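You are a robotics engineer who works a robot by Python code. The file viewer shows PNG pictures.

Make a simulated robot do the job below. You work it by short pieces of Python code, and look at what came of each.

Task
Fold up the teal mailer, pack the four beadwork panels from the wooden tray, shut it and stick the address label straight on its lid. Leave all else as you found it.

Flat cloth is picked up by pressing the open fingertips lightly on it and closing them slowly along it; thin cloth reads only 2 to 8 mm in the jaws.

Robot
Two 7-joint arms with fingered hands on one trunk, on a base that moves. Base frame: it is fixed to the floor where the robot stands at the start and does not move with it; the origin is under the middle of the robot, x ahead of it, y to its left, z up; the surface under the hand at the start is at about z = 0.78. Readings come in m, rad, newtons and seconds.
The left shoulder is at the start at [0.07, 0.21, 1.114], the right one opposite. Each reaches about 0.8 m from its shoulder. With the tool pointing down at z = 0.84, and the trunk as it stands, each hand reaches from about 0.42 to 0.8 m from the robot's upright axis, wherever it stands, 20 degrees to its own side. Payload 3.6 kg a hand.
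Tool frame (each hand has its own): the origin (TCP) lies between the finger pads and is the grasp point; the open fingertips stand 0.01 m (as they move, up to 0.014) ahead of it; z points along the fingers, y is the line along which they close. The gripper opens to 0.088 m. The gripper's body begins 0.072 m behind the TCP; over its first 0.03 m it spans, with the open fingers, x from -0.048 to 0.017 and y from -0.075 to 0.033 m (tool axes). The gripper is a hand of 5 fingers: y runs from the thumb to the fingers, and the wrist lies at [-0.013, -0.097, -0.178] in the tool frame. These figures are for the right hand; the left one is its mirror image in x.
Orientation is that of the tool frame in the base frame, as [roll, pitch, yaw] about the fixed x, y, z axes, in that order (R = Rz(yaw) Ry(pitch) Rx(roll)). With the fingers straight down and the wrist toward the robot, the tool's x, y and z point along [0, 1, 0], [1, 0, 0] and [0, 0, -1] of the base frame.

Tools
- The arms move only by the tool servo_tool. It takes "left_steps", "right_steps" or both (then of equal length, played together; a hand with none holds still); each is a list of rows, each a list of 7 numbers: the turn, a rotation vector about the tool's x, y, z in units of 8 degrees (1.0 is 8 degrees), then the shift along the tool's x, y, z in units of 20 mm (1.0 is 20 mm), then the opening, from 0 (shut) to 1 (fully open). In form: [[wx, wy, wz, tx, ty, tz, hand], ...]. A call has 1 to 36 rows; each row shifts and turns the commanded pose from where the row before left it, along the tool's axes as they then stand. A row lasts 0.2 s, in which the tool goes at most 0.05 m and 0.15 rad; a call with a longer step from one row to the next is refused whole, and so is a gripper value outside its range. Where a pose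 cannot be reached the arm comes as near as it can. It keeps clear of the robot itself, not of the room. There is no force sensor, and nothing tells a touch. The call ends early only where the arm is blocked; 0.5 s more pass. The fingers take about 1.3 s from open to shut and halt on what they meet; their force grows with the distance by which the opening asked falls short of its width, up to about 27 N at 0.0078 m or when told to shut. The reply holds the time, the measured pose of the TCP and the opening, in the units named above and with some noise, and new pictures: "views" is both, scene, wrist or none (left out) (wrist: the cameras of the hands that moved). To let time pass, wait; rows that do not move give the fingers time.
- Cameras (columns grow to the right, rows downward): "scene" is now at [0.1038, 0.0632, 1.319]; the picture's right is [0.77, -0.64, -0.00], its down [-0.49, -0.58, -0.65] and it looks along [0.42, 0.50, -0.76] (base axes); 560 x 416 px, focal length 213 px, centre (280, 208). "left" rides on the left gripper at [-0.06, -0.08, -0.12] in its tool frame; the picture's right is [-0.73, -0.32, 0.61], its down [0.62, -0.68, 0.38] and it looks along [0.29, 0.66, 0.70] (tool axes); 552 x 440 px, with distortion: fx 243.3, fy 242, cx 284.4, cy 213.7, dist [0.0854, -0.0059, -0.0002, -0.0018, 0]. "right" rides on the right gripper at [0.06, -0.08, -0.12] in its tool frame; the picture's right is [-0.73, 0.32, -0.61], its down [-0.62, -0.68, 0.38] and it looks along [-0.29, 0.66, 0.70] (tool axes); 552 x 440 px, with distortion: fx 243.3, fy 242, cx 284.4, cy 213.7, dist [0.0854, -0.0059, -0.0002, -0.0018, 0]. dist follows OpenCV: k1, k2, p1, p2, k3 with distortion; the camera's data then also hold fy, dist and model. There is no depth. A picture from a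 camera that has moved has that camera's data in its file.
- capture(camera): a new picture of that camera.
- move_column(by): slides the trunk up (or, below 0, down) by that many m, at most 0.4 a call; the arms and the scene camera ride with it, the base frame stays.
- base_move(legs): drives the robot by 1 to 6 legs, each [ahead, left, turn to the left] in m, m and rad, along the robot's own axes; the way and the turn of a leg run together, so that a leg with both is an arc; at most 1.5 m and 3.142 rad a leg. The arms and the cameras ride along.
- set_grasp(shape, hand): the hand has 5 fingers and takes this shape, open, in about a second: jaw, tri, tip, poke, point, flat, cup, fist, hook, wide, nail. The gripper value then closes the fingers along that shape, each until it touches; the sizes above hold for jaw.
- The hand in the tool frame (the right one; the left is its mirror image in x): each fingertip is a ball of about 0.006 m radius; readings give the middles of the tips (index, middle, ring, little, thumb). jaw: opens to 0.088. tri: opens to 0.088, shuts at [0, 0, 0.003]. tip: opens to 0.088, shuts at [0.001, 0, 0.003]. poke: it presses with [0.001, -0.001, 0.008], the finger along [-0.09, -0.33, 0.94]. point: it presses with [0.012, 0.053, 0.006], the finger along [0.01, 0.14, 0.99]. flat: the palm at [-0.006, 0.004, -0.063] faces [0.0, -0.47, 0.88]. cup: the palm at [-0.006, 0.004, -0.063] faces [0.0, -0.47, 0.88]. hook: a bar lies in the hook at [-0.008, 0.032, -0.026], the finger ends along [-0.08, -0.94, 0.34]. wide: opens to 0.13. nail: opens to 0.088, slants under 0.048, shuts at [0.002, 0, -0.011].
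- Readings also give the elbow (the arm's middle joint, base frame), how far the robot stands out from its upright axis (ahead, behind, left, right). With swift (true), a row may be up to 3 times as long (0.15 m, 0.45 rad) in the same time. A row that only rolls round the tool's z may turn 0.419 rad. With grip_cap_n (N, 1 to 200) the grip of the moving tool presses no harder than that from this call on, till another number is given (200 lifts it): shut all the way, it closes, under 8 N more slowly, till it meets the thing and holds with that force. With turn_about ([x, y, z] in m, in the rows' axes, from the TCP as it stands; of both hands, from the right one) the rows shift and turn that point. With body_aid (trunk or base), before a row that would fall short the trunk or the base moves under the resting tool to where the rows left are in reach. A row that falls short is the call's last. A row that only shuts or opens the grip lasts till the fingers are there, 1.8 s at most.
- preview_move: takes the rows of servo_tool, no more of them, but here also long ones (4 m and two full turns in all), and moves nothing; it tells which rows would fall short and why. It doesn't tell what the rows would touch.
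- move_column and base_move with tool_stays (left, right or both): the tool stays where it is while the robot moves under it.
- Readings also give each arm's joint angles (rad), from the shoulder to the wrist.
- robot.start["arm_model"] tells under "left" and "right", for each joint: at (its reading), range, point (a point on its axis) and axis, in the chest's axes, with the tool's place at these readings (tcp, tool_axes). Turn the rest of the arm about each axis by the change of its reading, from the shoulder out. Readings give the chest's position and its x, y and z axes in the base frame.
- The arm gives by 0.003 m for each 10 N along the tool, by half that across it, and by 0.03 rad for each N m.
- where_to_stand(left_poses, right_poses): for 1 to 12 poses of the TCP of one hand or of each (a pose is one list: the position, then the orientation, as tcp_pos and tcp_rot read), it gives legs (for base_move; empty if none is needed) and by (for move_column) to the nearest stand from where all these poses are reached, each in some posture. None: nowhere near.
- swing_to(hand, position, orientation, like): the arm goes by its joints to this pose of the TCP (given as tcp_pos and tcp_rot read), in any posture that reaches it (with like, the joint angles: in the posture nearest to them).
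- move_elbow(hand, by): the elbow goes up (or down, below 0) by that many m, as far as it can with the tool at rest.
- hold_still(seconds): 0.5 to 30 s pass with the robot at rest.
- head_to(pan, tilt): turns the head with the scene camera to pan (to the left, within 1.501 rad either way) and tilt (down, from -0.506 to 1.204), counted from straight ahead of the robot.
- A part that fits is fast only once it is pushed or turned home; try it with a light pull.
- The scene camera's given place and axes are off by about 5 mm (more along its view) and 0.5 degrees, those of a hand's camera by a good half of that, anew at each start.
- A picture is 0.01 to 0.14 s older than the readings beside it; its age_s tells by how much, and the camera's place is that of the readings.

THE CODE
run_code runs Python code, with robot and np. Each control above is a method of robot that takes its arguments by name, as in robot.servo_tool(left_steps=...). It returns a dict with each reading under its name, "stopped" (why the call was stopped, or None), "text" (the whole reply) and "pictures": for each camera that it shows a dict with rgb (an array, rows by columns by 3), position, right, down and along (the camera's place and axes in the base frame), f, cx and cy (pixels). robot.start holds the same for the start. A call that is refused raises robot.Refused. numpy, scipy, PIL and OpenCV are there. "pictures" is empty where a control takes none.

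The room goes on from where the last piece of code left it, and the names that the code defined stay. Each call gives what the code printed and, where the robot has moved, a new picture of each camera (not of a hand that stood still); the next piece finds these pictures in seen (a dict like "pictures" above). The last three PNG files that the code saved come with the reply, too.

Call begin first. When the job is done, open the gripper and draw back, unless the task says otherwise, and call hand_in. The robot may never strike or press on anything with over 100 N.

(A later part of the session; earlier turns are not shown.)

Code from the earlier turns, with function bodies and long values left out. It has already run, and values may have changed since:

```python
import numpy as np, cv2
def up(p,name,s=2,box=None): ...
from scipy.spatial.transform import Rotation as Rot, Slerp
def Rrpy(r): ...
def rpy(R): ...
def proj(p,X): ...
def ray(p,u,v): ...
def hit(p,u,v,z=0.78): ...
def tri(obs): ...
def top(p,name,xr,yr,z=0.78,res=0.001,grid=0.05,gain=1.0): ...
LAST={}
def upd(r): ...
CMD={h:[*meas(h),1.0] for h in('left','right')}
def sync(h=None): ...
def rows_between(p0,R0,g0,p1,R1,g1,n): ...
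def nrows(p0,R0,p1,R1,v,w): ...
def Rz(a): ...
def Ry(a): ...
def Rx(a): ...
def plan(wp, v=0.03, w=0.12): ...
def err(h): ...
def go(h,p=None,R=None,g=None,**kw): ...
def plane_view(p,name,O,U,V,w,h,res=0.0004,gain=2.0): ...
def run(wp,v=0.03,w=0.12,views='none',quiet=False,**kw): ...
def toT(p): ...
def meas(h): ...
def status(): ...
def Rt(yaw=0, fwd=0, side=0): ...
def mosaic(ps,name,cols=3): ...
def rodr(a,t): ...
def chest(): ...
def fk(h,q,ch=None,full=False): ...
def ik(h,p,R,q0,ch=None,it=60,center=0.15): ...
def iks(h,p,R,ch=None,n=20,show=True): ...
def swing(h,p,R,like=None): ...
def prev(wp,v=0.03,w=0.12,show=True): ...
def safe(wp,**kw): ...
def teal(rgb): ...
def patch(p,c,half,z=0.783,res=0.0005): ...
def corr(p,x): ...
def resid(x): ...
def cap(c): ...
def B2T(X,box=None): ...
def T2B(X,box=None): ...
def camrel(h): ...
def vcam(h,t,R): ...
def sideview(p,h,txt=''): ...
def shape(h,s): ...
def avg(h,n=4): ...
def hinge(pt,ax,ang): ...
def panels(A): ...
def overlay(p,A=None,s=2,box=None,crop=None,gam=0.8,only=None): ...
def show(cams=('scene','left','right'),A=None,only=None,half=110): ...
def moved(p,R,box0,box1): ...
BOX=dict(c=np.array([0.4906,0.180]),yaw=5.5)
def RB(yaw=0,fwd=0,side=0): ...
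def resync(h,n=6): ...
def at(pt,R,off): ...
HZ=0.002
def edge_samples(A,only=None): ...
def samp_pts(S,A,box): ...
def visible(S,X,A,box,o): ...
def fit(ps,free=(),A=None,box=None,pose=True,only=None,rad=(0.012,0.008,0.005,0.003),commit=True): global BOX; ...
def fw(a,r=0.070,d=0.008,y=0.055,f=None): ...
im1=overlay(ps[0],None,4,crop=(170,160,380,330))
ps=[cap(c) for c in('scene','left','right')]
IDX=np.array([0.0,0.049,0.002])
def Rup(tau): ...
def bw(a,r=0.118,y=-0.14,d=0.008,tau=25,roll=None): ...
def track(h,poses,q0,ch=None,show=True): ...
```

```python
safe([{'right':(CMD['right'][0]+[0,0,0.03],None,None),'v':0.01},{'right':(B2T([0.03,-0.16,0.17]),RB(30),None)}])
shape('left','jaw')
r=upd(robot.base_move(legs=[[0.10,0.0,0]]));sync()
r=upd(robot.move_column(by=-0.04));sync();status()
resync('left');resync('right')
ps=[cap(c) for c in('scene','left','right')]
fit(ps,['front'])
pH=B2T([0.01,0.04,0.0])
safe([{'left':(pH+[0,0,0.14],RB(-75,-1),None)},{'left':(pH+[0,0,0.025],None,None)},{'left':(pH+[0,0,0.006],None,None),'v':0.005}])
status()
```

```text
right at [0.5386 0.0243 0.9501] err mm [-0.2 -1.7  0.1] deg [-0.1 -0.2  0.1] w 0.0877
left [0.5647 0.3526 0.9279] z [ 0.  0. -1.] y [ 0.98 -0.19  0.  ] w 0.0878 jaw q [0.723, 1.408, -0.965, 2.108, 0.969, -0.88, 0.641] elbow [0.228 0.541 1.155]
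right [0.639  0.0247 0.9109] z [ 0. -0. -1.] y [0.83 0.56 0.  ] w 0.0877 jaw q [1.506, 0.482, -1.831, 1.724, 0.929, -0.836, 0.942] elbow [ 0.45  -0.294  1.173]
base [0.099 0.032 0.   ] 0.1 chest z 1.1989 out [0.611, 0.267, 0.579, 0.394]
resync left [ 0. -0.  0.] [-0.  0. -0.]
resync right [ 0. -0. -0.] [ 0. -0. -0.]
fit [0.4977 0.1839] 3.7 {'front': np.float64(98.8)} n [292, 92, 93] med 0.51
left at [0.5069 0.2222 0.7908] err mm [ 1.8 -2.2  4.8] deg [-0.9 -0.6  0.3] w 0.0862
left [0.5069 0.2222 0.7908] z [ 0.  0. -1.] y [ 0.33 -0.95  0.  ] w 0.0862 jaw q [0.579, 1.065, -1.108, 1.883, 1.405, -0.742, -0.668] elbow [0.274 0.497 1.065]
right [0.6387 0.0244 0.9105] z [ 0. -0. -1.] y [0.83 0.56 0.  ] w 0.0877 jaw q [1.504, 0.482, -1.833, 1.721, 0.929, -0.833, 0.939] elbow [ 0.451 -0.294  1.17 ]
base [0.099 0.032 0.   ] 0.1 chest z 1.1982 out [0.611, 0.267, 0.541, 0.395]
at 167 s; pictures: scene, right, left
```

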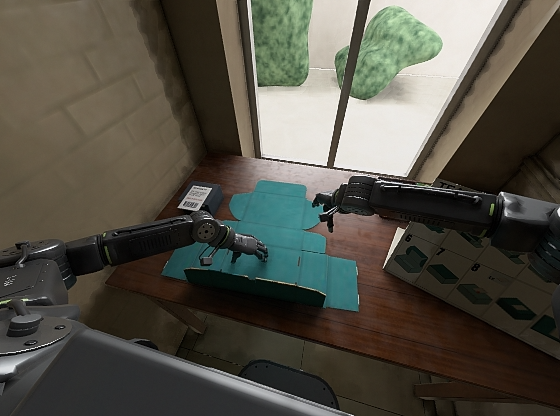

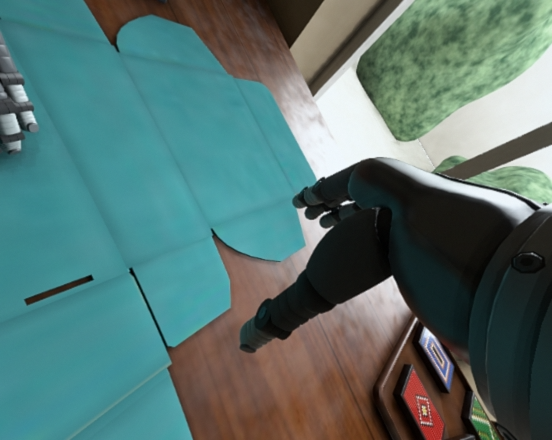

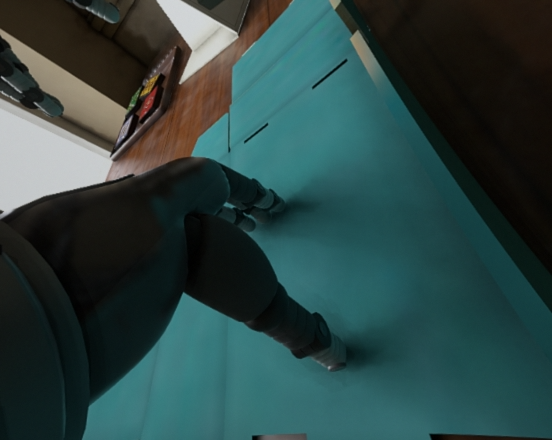

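```python
def resync(h,n=4):
    ps=[];Rs=[]
    for i in range(n):
        upd(robot.hold_still(seconds=0.5));p,R=meas(h);ps.append(p);Rs.append(R)
    p=np.mean(ps,0);R=Rot.from_matrix(Rs).mean().as_matrix()
    print('resync',h,np.round((p-CMD[h][0])*1000,1),'sd',np.round(np.std(ps,0)*1000,1),np.round(np.degrees(Rot.from_matrix(R@CMD[h][1].T).as_rotvec()),2));CMD[h][0],CMD[h][1]=p,R
shape('right','tip');print(LAST['right_fingertips'])
p0,R0,_=bw(0,y=-0.195,d=-0.005)
wp=[{'right':(B2T([0.15,-0.18,0.14]),RB(-20,-15),None)},{'right':(B2T([0.18,-0.18,0.13]),RB(-60,-40),None)},{'right':(p0+[0,0,0.05],R0,None)},{'right':(p0+[0,0,0.012],R0,None),'v':0.01}]
safe(wp);status();resync('right')
print(LAST['right_fingertips'])
show()
```

```text
[[-0.0002, 0.0496, 0.0015], [-0.0069, -0.0025, -0.0386], [-0.0209, -0.0061, -0.0428], [-0.031, -0.0088, -0.0457], [0.001, -0.0499, 0.0006]]
right at [0.7076 0.0212 0.845 ] err mm [-1.   0.2  0.7] deg [-0.3  0.   0.2] w 0.0881
left [0.5067 0.2222 0.7911] z [ 0.01 -0.   -1.  ] y [ 0.32 -0.95  0.01] w 0.0881 jaw q [0.607, 1.077, -1.138, 1.89, 1.419, -0.728, -0.667] elbow [0.275 0.5   1.063]
right [0.7076 0.0212 0.845 ] z [-0.06  0.9  -0.43] y [ 0.03 -0.43 -0.9 ] w 0.0881 tip q [1.278, 0.248, -1.682, 0.805, 1.977, -1.044, 1.88] elbow [ 0.457 -0.227  1.105]
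base [0.099 0.032 0.   ] 0.1 chest z 1.1972 out [0.695, 0.267, 0.542, 0.325]
resync right [-0.8  0.3  0.9] sd [0.1 0.  0. ] [-0.28 -0.02  0.11]
[[-0.0002, 0.0496, 0.0015], [-0.0076, -0.0029, -0.0392], [-0.0209, -0.0055, -0.0461], [-0.0309, -0.0068, -0.0531], [0.001, -0.0499, 0.0006]]
at 176 s; pictures: scene, right, a.png, b.png, c.png
```

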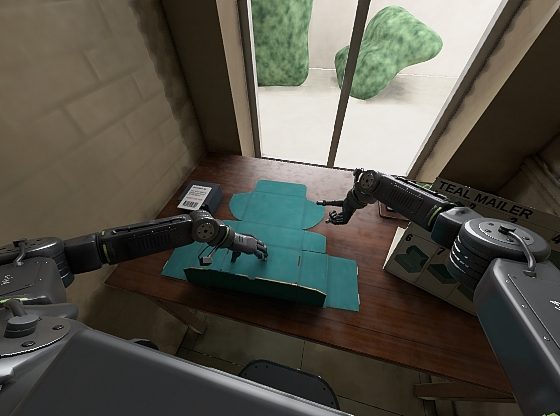

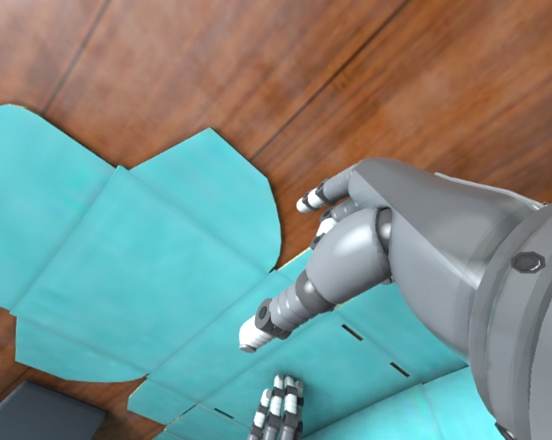

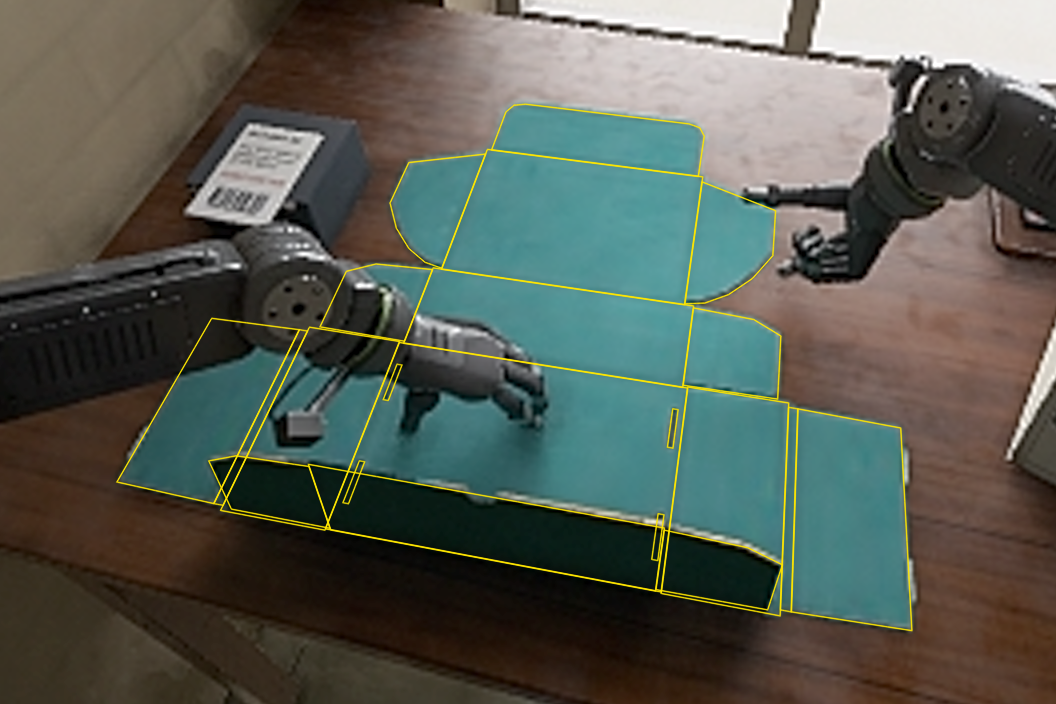

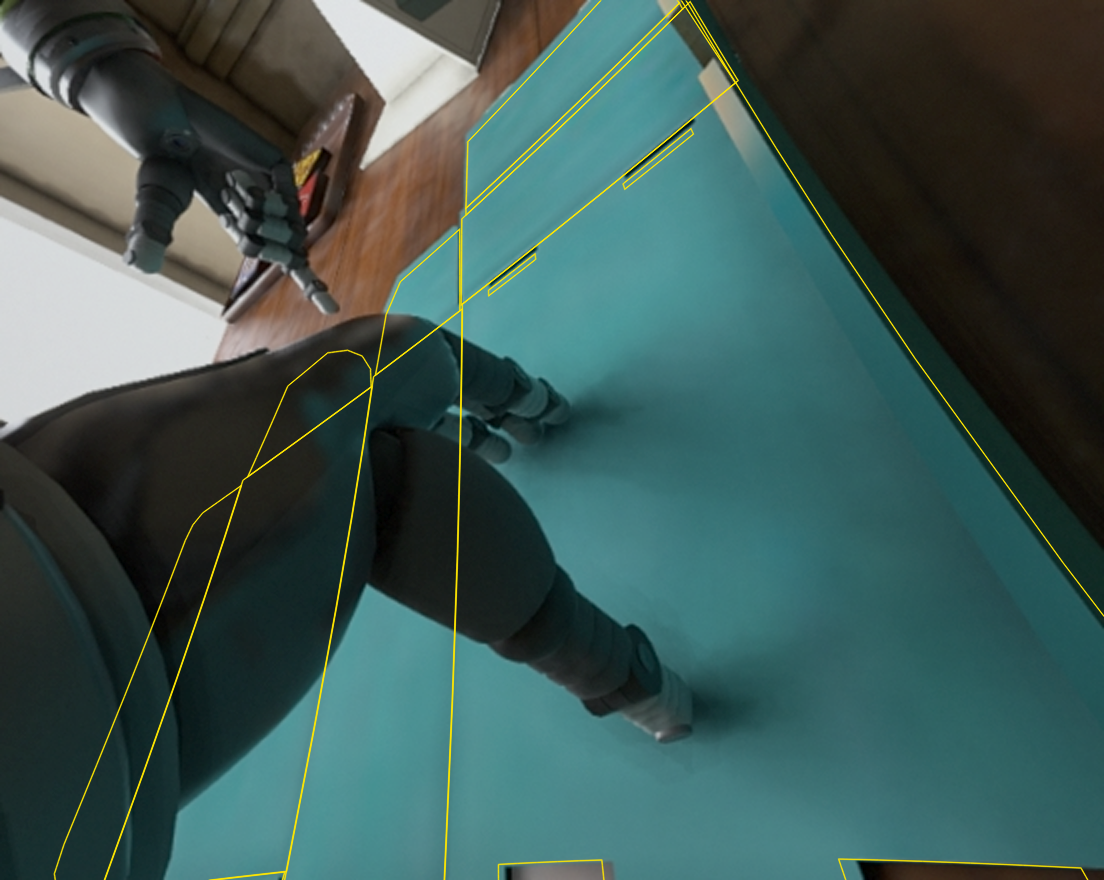

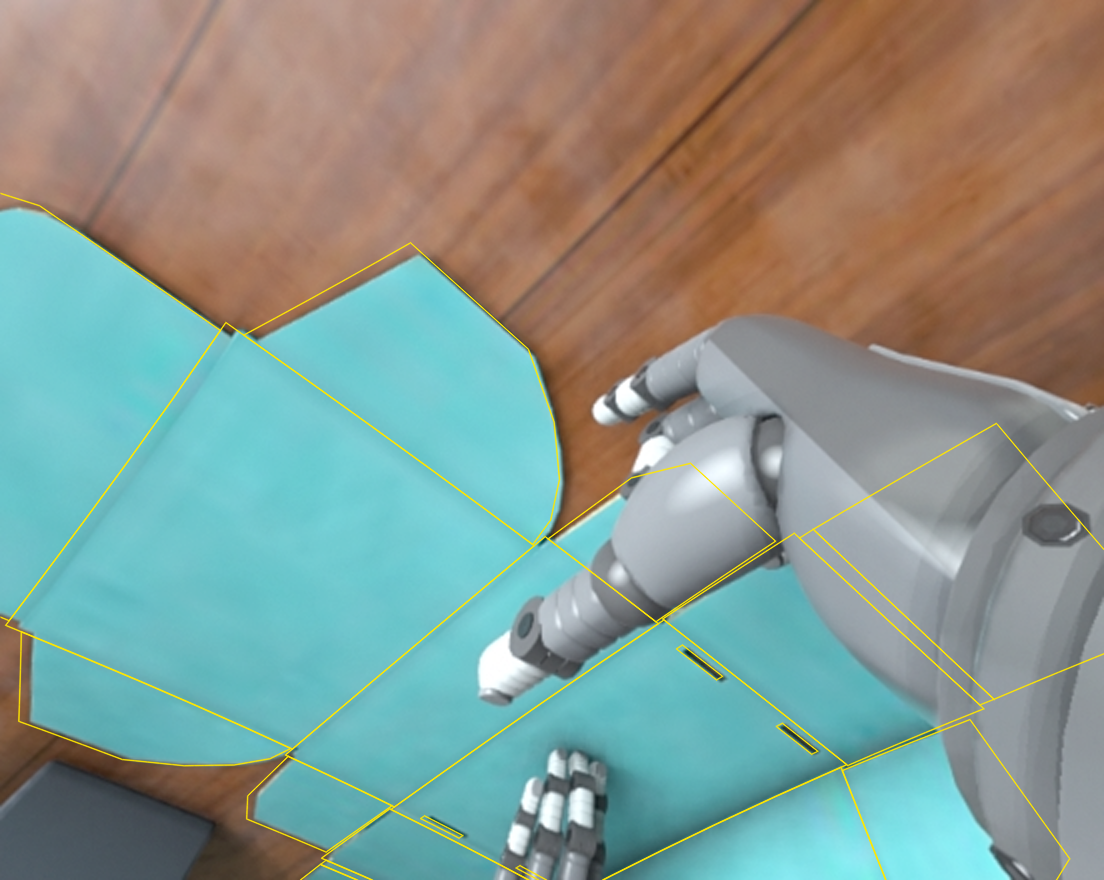

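```python
def tipB(h,i=0):
    p,R=meas(h);return T2B(p+R@np.array(LAST[h+'_fingertips'][i]))
for z in[0.011,0.009,0.007,0.0055,0.004]:
    p0,R0,_=bw(0,y=-0.19,d=HZ-z)
    go('right',p0,R0,v=0.004,quiet=True)
    print(z,np.round(err('right')[0]*1000,1),np.round(tipB('right'),4),LAST['right_fingertips'][0])
p=cap('right');up(p,'a.png',6,(240,160,370,260))
p=cap('left');up(p,'b.png',6,(100,90,230,190))
```

```text
0.011 [ 0.1  0.3 -1.6] [ 0.1999 -0.1903  0.0091] [-0.0002, 0.0496, 0.0015]
0.009 [-1.5 -0.9  0. ] [ 0.1982 -0.1914  0.0087] [-0.0002, 0.0496, 0.0015]
0.007 [0.2 0.3 0.9] [ 0.2    -0.1902  0.0076] [-0.0002, 0.0496, 0.0015]
0.0055 [0.  0.1 0.5] [ 0.2001 -0.189   0.0071] [0.0001, 0.0477, 0.0023]
0.004 [ 0.  -0.2 -0.2] [ 0.2002 -0.1883  0.0056] [0.0002, 0.0466, 0.0029]
at 179 s; pictures: scene, right, a.png, b.png
```

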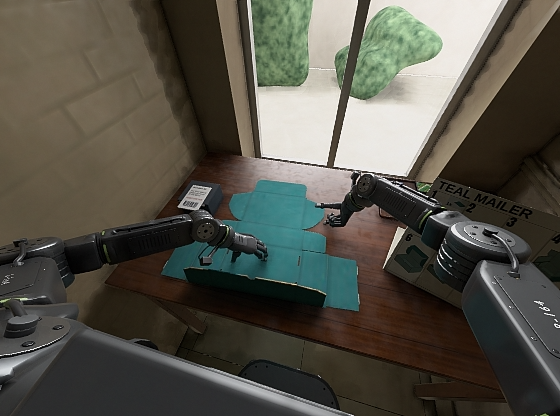

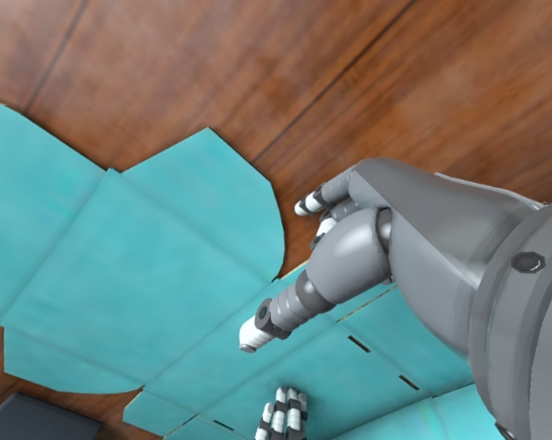

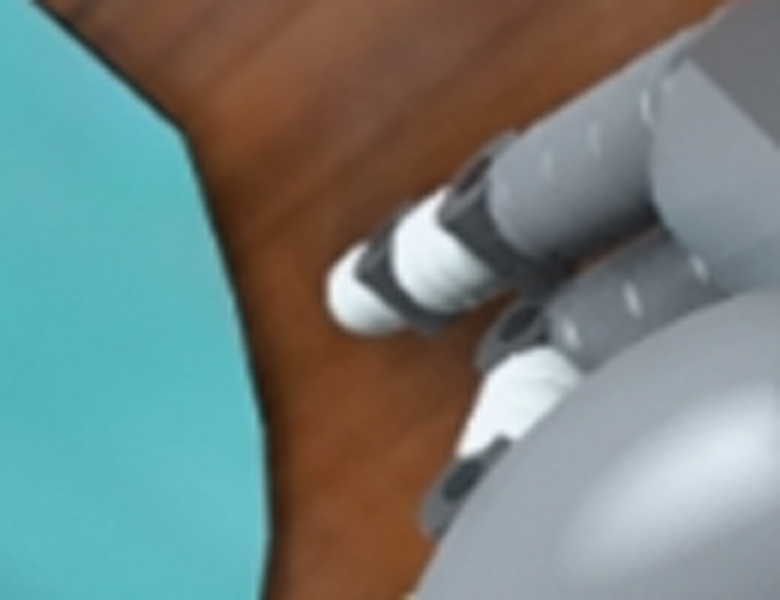

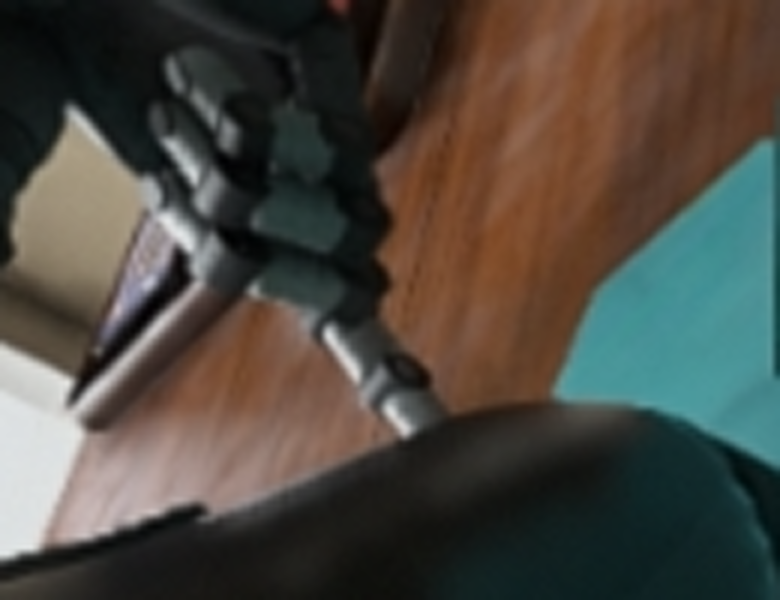

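```python
ims=[]
for y in[-0.176,-0.170,-0.164,-0.158]:
    p0,R0,_=bw(0,y=y,d=HZ-0.0045)
    go('right',p0,R0,v=0.003,quiet=True)
    print(y,np.round(err('right')[0]*1000,1),np.round(tipB('right'),4),LAST['right_fingertips'][0])
    p=cap('right');ims.append(overlay(p,None,4,crop=(200,130,370,290),only=['dust','earB']))
mosaic(ims,'a.png',2)
```

```text
-0.176 [-1.2 -1.3  2.3] [ 0.199  -0.1768  0.007 ] [0.0003, 0.0487, 0.0025]
-0.17 [ 2.5 -4.1  2.3] [ 0.2018 -0.1748  0.0059] [-0.0004, 0.0501, 0.0023]
-0.164 [ 1.3 -1.8  2.7] [ 0.2008 -0.1665  0.0063] [-0.0004, 0.0501, 0.0023]
-0.158 [ 2.8 -6.8  3.7] [ 0.2026 -0.1669  0.0076] [0.0003, 0.0504, 0.0014]
at 184 s; pictures: scene, right, a.png
```

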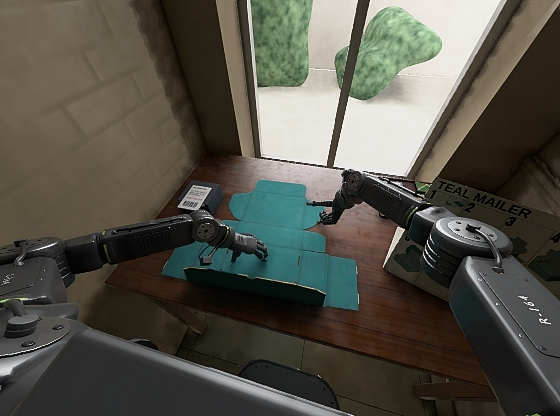

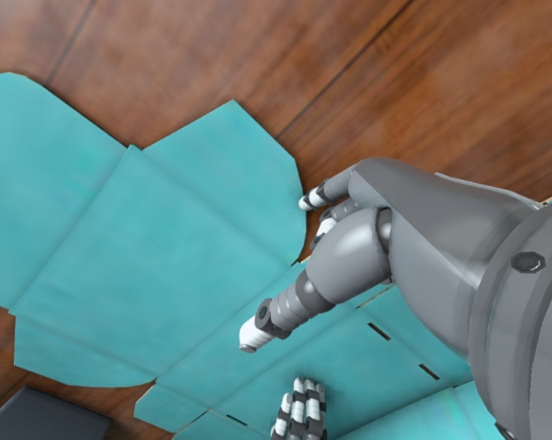

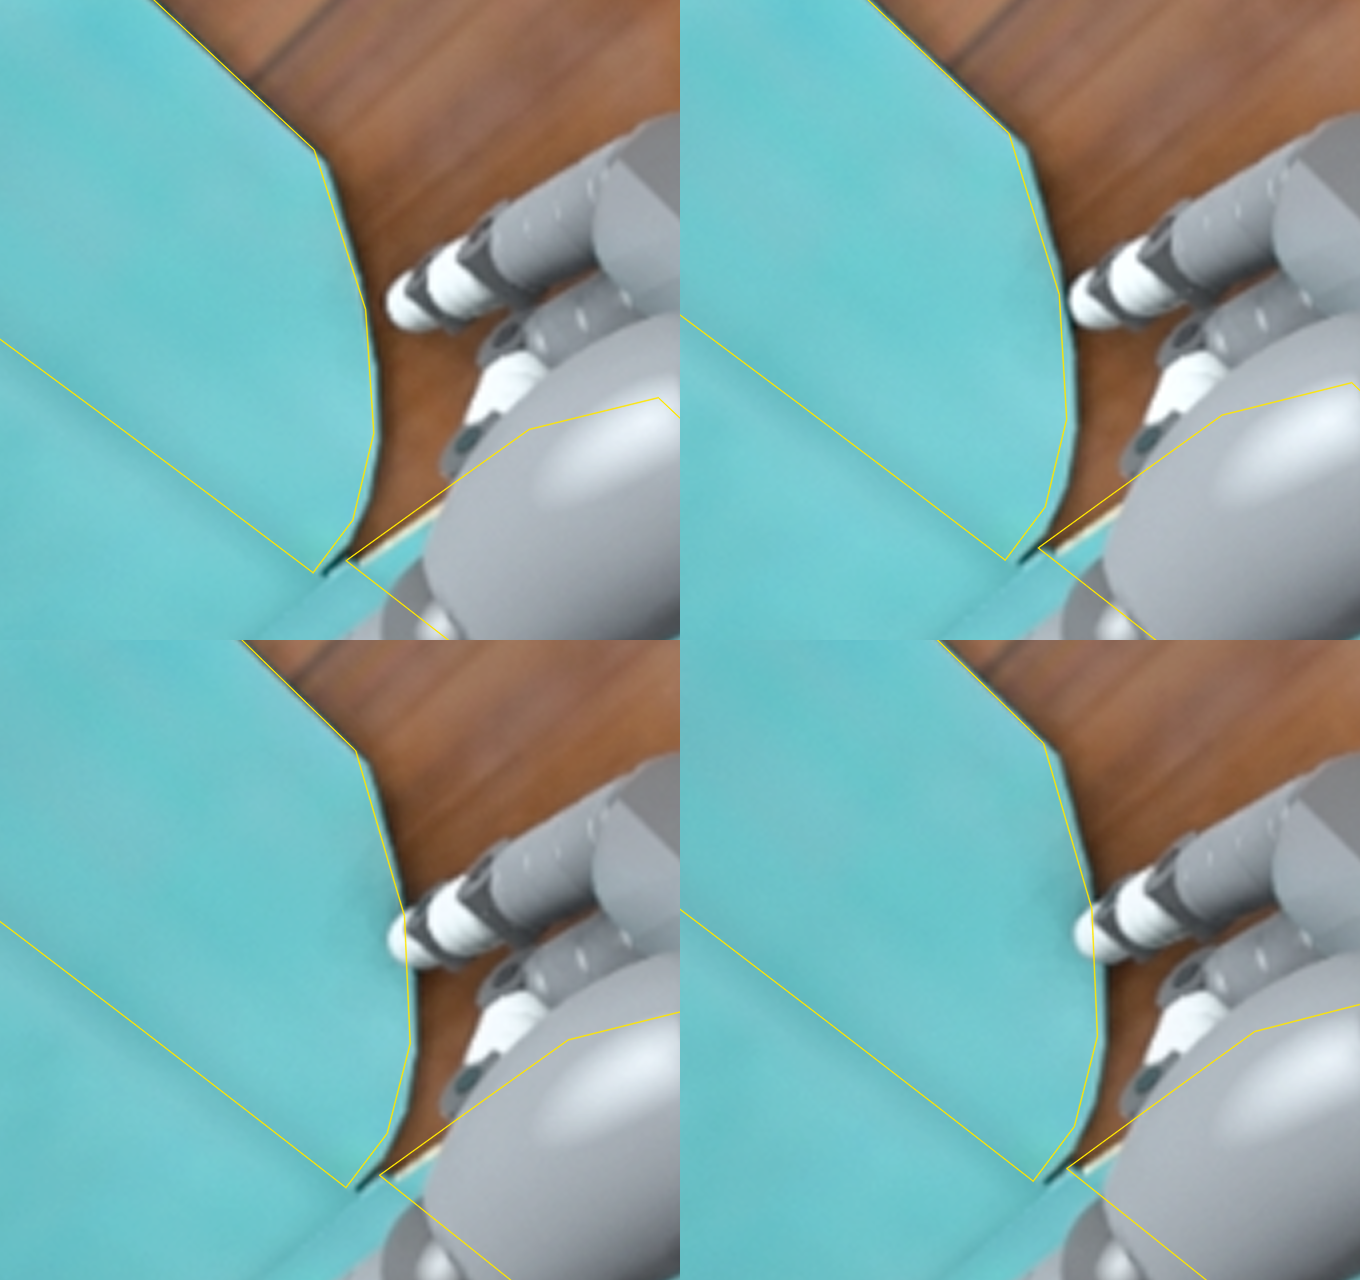

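```python
ims=[]
for y,z in[(-0.162,0.009),(-0.161,0.014),(-0.160,0.020)]:
    p0,R0,_=bw(0,y=y,d=HZ-z)
    go('right',p0,R0,v=0.003,quiet=True)
    print(y,z,np.round(err('right')[0]*1000,1),np.round(tipB('right'),4),LAST['right_fingertips'][0])
    p=cap('right');ims.append(overlay(p,None,4,crop=(200,130,370,290),only=['dust','earB']))
p=cap('scene');ims.append(overlay(p,None,6,crop=(260,160,370,260),only=['dust','earB']))
mosaic(ims,'a.png',2)
```

```text
-0.162 0.009 [ 1.2  0.3 -0.9] [ 0.2015 -0.1628  0.0068] [0.0004, 0.0506, 0.0017]
-0.161 0.014 [ 0.5 -1.1  0.6] [ 0.2015 -0.1635  0.0141] [0.001, 0.0501, 0.0008]
-0.16 0.02 [ 0.9 -0.3 -0.2] [ 0.2019 -0.1616  0.0192] [0.001, 0.0501, 0.0008]
at 190 s; pictures: scene, right, a.png
```

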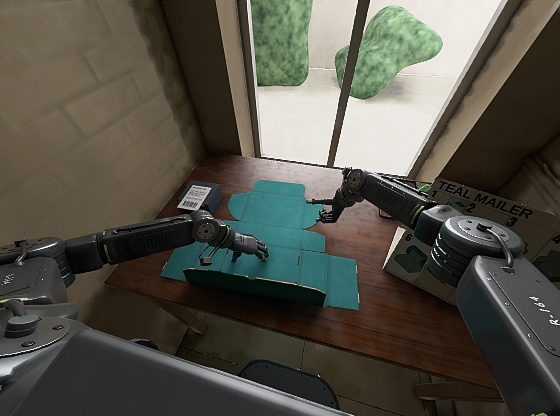

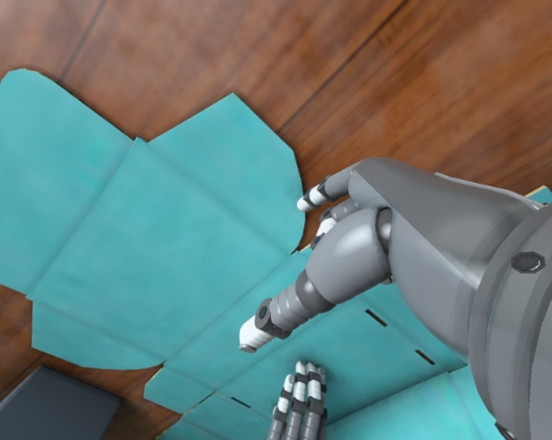

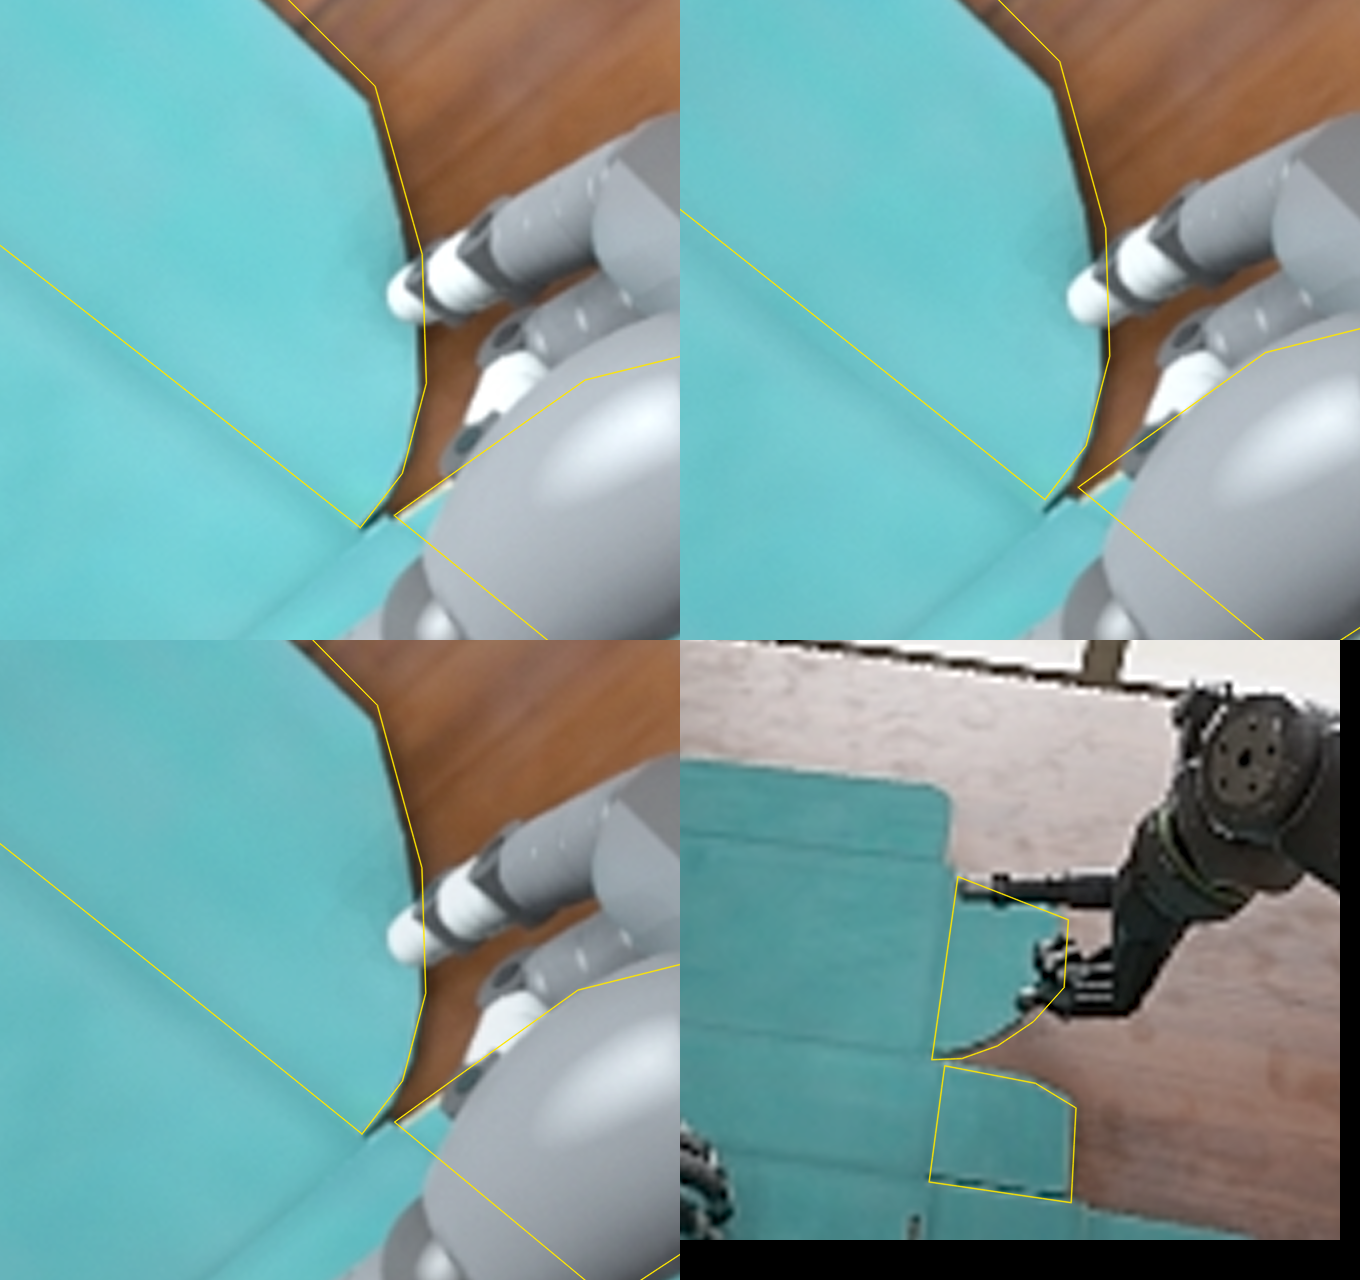

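```python
safe([{'right':(CMD['right'][0]+[0,-0.02,0.06],None,None)},{'right':(B2T([0.20,-0.17,0.08]),Rz(BOX['yaw'])@Rup(80),None)}])
shape('right','nail')
NT={}
for g in[1,0.85,0.7,0.6,0.5]:
    if g<1: go('right',g=g,quiet=True)
    upd(robot.hold_still(seconds=0.5));NT[g]=np.array(LAST['right_fingertips']);print(g,LAST['right_gripper_width'],NT[g][[0,4]].tolist())
ps=[cap(c) for c in('scene','left','right')]
fit(ps,['front']);status()
show(('right','left'))
```

```text
right hand would fall short: row 11 (row 11: joint 3, 6 at its end (1 is at the shoulder); short by 0.003 m and 0.07 rad; no clear posture reaches the last pose from here; it does with the base 0.1 m ahead and 0.0 to the left; it does with the tool turned by [0.489, -0.175, -0.07] rad about the base axes; with body_aid the robot looks for a place from which the rows are in reach)
NOT RUN
1 0.0809 [[0.001, 0.0501, 0.0008], [0.001, -0.0499, 0.0006]]
0.85 0.0731 [[-0.0006, 0.0423, 0.0026], [-0.0004, -0.0441, 0.0017]]
0.7 0.0622 [[0.0005, 0.0376, -0.0016], [-0.0004, -0.0371, -0.0037]]
0.6 0.0532 [[0.0001, 0.0321, -0.008], [0.0, -0.0331, -0.0084]]
0.5 0.044 [[0.001, 0.0274, -0.0112], [-0.0001, -0.0284, -0.0128]]
fit [0.496  0.1832] 4.38 {'front': np.float64(100.1)} n [265, 91, 101] med 0.62
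left [0.5081 0.2213 0.7919] z [ 0.01 -0.   -1.  ] y [ 0.33 -0.95  0.01] w 0.0879 jaw q [0.607, 1.072, -1.14, 1.89, 1.415, -0.728, -0.663] elbow [0.278 0.497 1.063]
right [0.7072 0.0554 0.845 ] z [-0.07  0.91 -0.42] y [ 0.03 -0.42 -0.91] w 0.044 nail q [1.265, 0.164, -1.66, 0.749, 1.95, -1.04, 1.913] elbow [ 0.458 -0.202  1.102]
base [0.099 0.032 0.   ] 0.1 chest z 1.1964 out [0.694, 0.267, 0.54, 0.3]
at 201 s; pictures: scene, right, a.png, b.png
```

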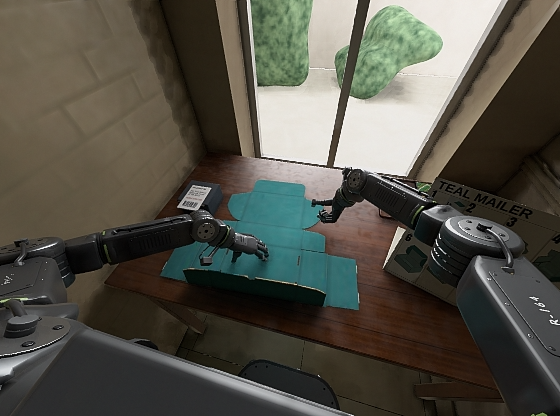

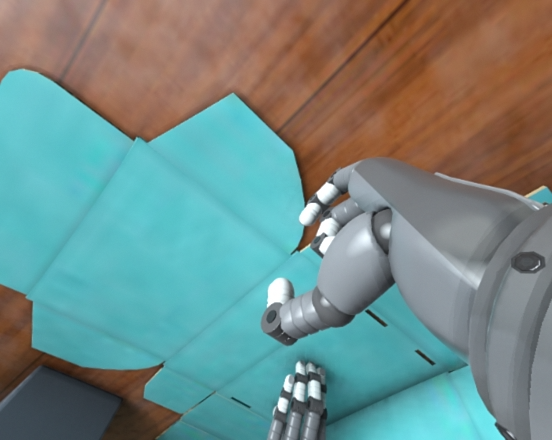

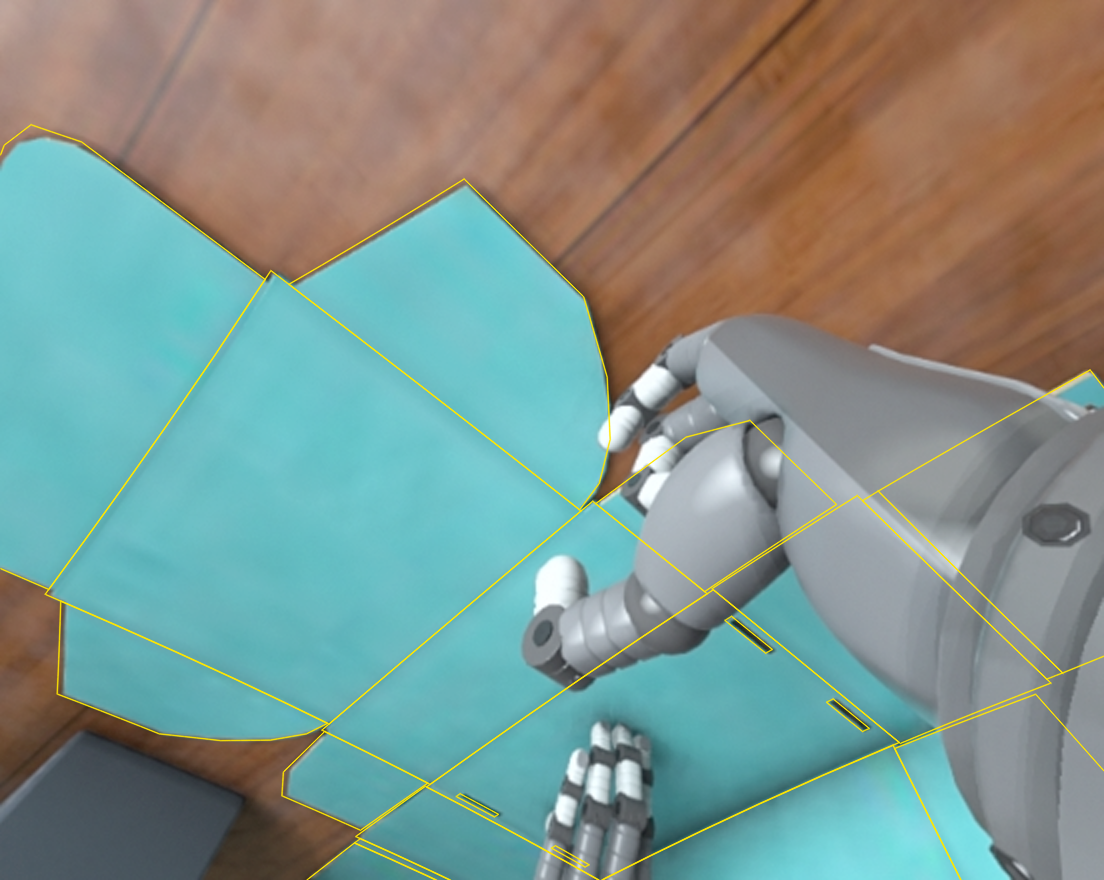

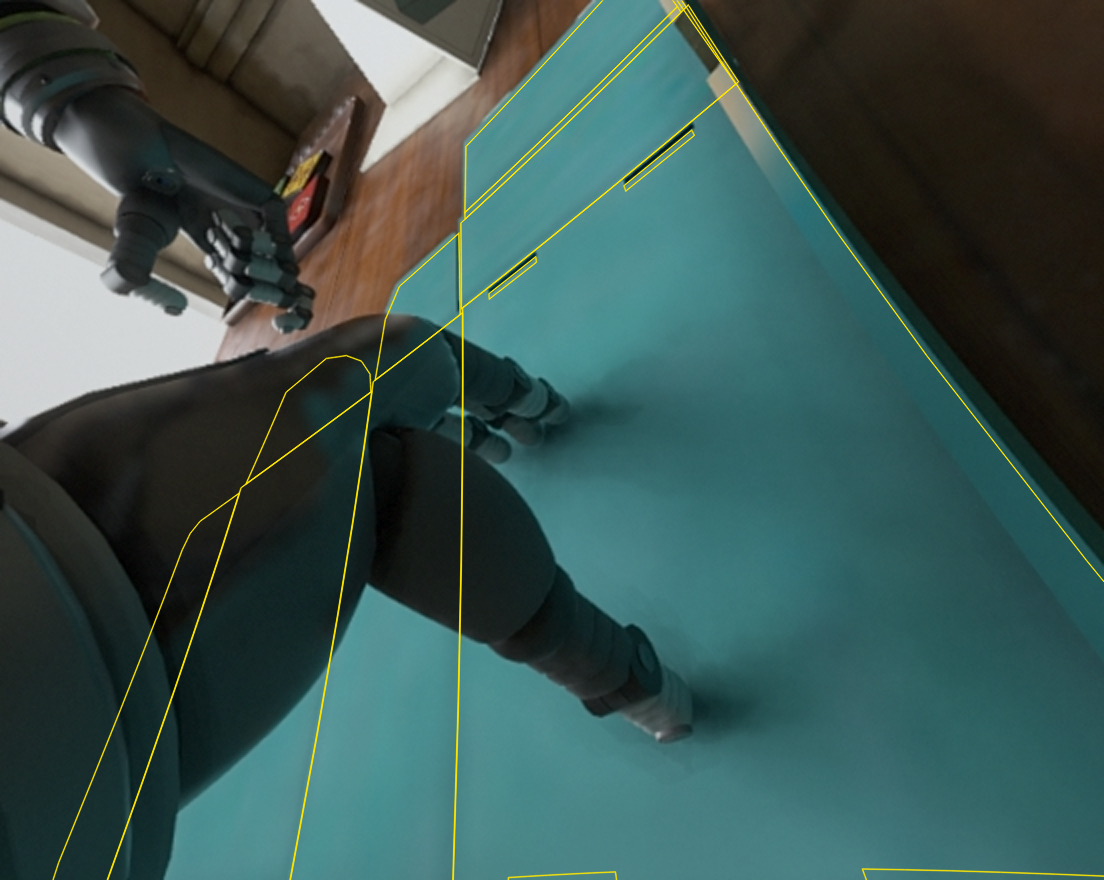

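```python
go('right',g=0.7,quiet=True);upd(robot.hold_still(seconds=0.5));print(LAST['right_fingertips'][0])
IDX=np.array(LAST['right_fingertips'][0])
p0,R0,_=bw(0,y=-0.188,d=HZ-0.015,tau=55)
safe([{'right':(CMD['right'][0]+[0,-0.02,0.02],None,None)},{'right':(p0+[0,0,0.02],R0,None)},{'right':(p0,R0,None),'v':0.01}]);status()
for z in[0.010,0.008,0.0065,0.005]:
    p0,R0,_=bw(0,y=-0.188,d=HZ-z,tau=55)
    go('right',p0,R0,v=0.004,quiet=True)
    print(z,np.round(err('right')[0]*1000,1),np.round(tipB('right'),4),LAST['right_fingertips'][0])
p=cap('right');up(p,'a.png',6,(240,160,370,260))
p=cap('scene');up(p,'b.png',8,(290,170,370,240))
```

```text
[0.0004, 0.0369, -0.0029]
right at [0.7062 0.0441 0.8135] err mm [-0.7  1.4 -0.3] deg [ 0.3  0.2 -0.2] w 0.0611
left [0.508  0.2217 0.7918] z [ 0.01 -0.01 -1.  ] y [ 0.33 -0.95  0.01] w 0.0876 jaw q [0.609, 1.072, -1.14, 1.89, 1.414, -0.73, -0.663] elbow [0.278 0.497 1.063]
right [0.7062 0.0441 0.8135] z [-0.04  0.58 -0.82] y [ 0.06 -0.81 -0.58] w 0.0611 nail q [1.325, -0.103, -1.885, 0.517, 1.674, -1.232, 2.14] elbow [ 0.456 -0.118  1.115]
base [0.099 0.032 0.   ] 0.1 chest z 1.1964 out [0.69, 0.267, 0.541, 0.268]
0.01 [ 0.4 -0.6 -1. ] [ 0.2002 -0.1886  0.0089] [0.0004, 0.0369, -0.0029]
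0.008 [1.4 0.8 0.3] [ 0.2013 -0.1872  0.0081] [0.0004, 0.0369, -0.0029]
0.0065 [ 0.1 -0.1 -0.1] [ 0.2    -0.188   0.0062] [0.0004, 0.0369, -0.0029]
0.005 [ 2.1 -1.1  1.2] [ 0.2015 -0.1881  0.0063] [-0.0001, 0.0359, -0.0024]
at 207 s; pictures: scene, right, a.png, b.png
```

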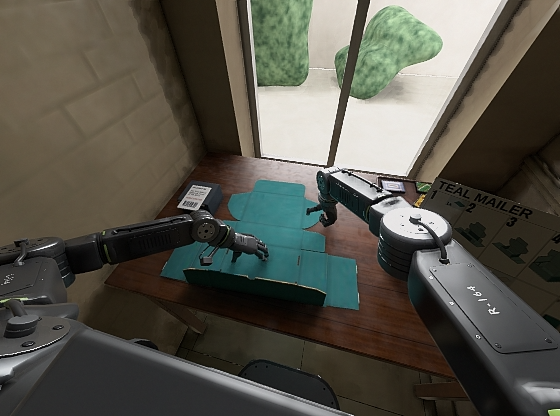

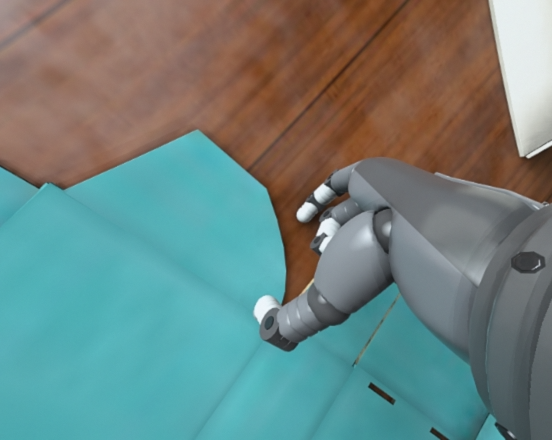

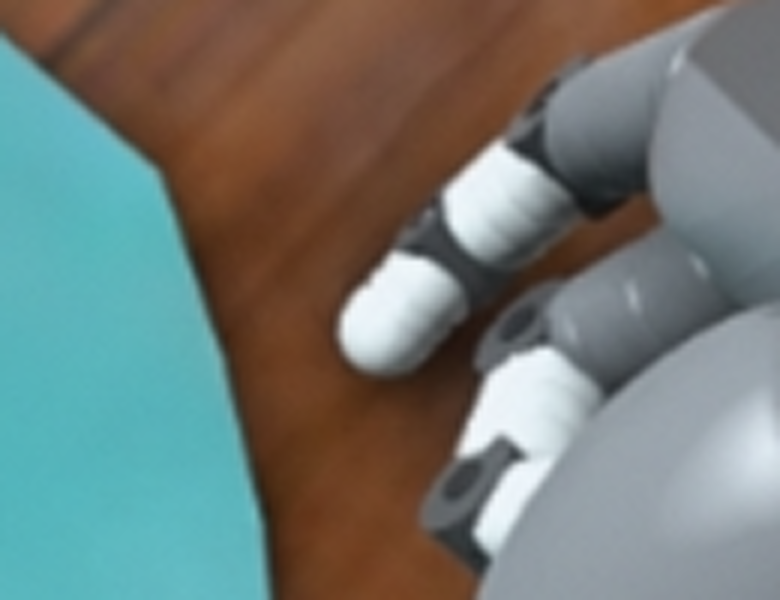

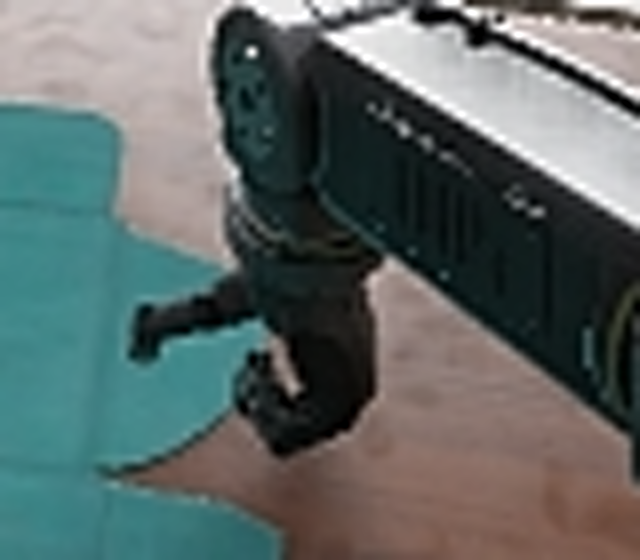

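```python
ims=[]
for y in[-0.177,-0.172,-0.168,-0.164]:
    p0,R0,_=bw(0,y=y,d=HZ-0.0055,tau=55)
    go('right',p0,R0,v=0.003,quiet=True)
    print(y,np.round(err('right')[0]*1000,1),np.round(tipB('right'),4),LAST['right_fingertips'][0])
    p=cap('right');ims.append(overlay(p,None,4,crop=(200,130,370,290),only=['dust','earB']))
mosaic(ims,'a.png',2)
```

```text
-0.177 [1.7 0.4 1. ] [ 0.201  -0.1768  0.0073] [-0.0003, 0.0365, -0.0036]
-0.172 [ 0.6 -1.4  1.2] [ 0.1988 -0.1717  0.0059] [-0.0012, 0.0359, -0.0012]
-0.168 [ 0.1 -0.9  1.4] [ 0.1999 -0.1691  0.0074] [0.0003, 0.0368, -0.0034]
-0.164 [ 0.1 -0.1  0.5] [ 0.1999 -0.1643  0.0064] [0.0003, 0.0368, -0.0034]
at 211 s; pictures: scene, right, a.png
```

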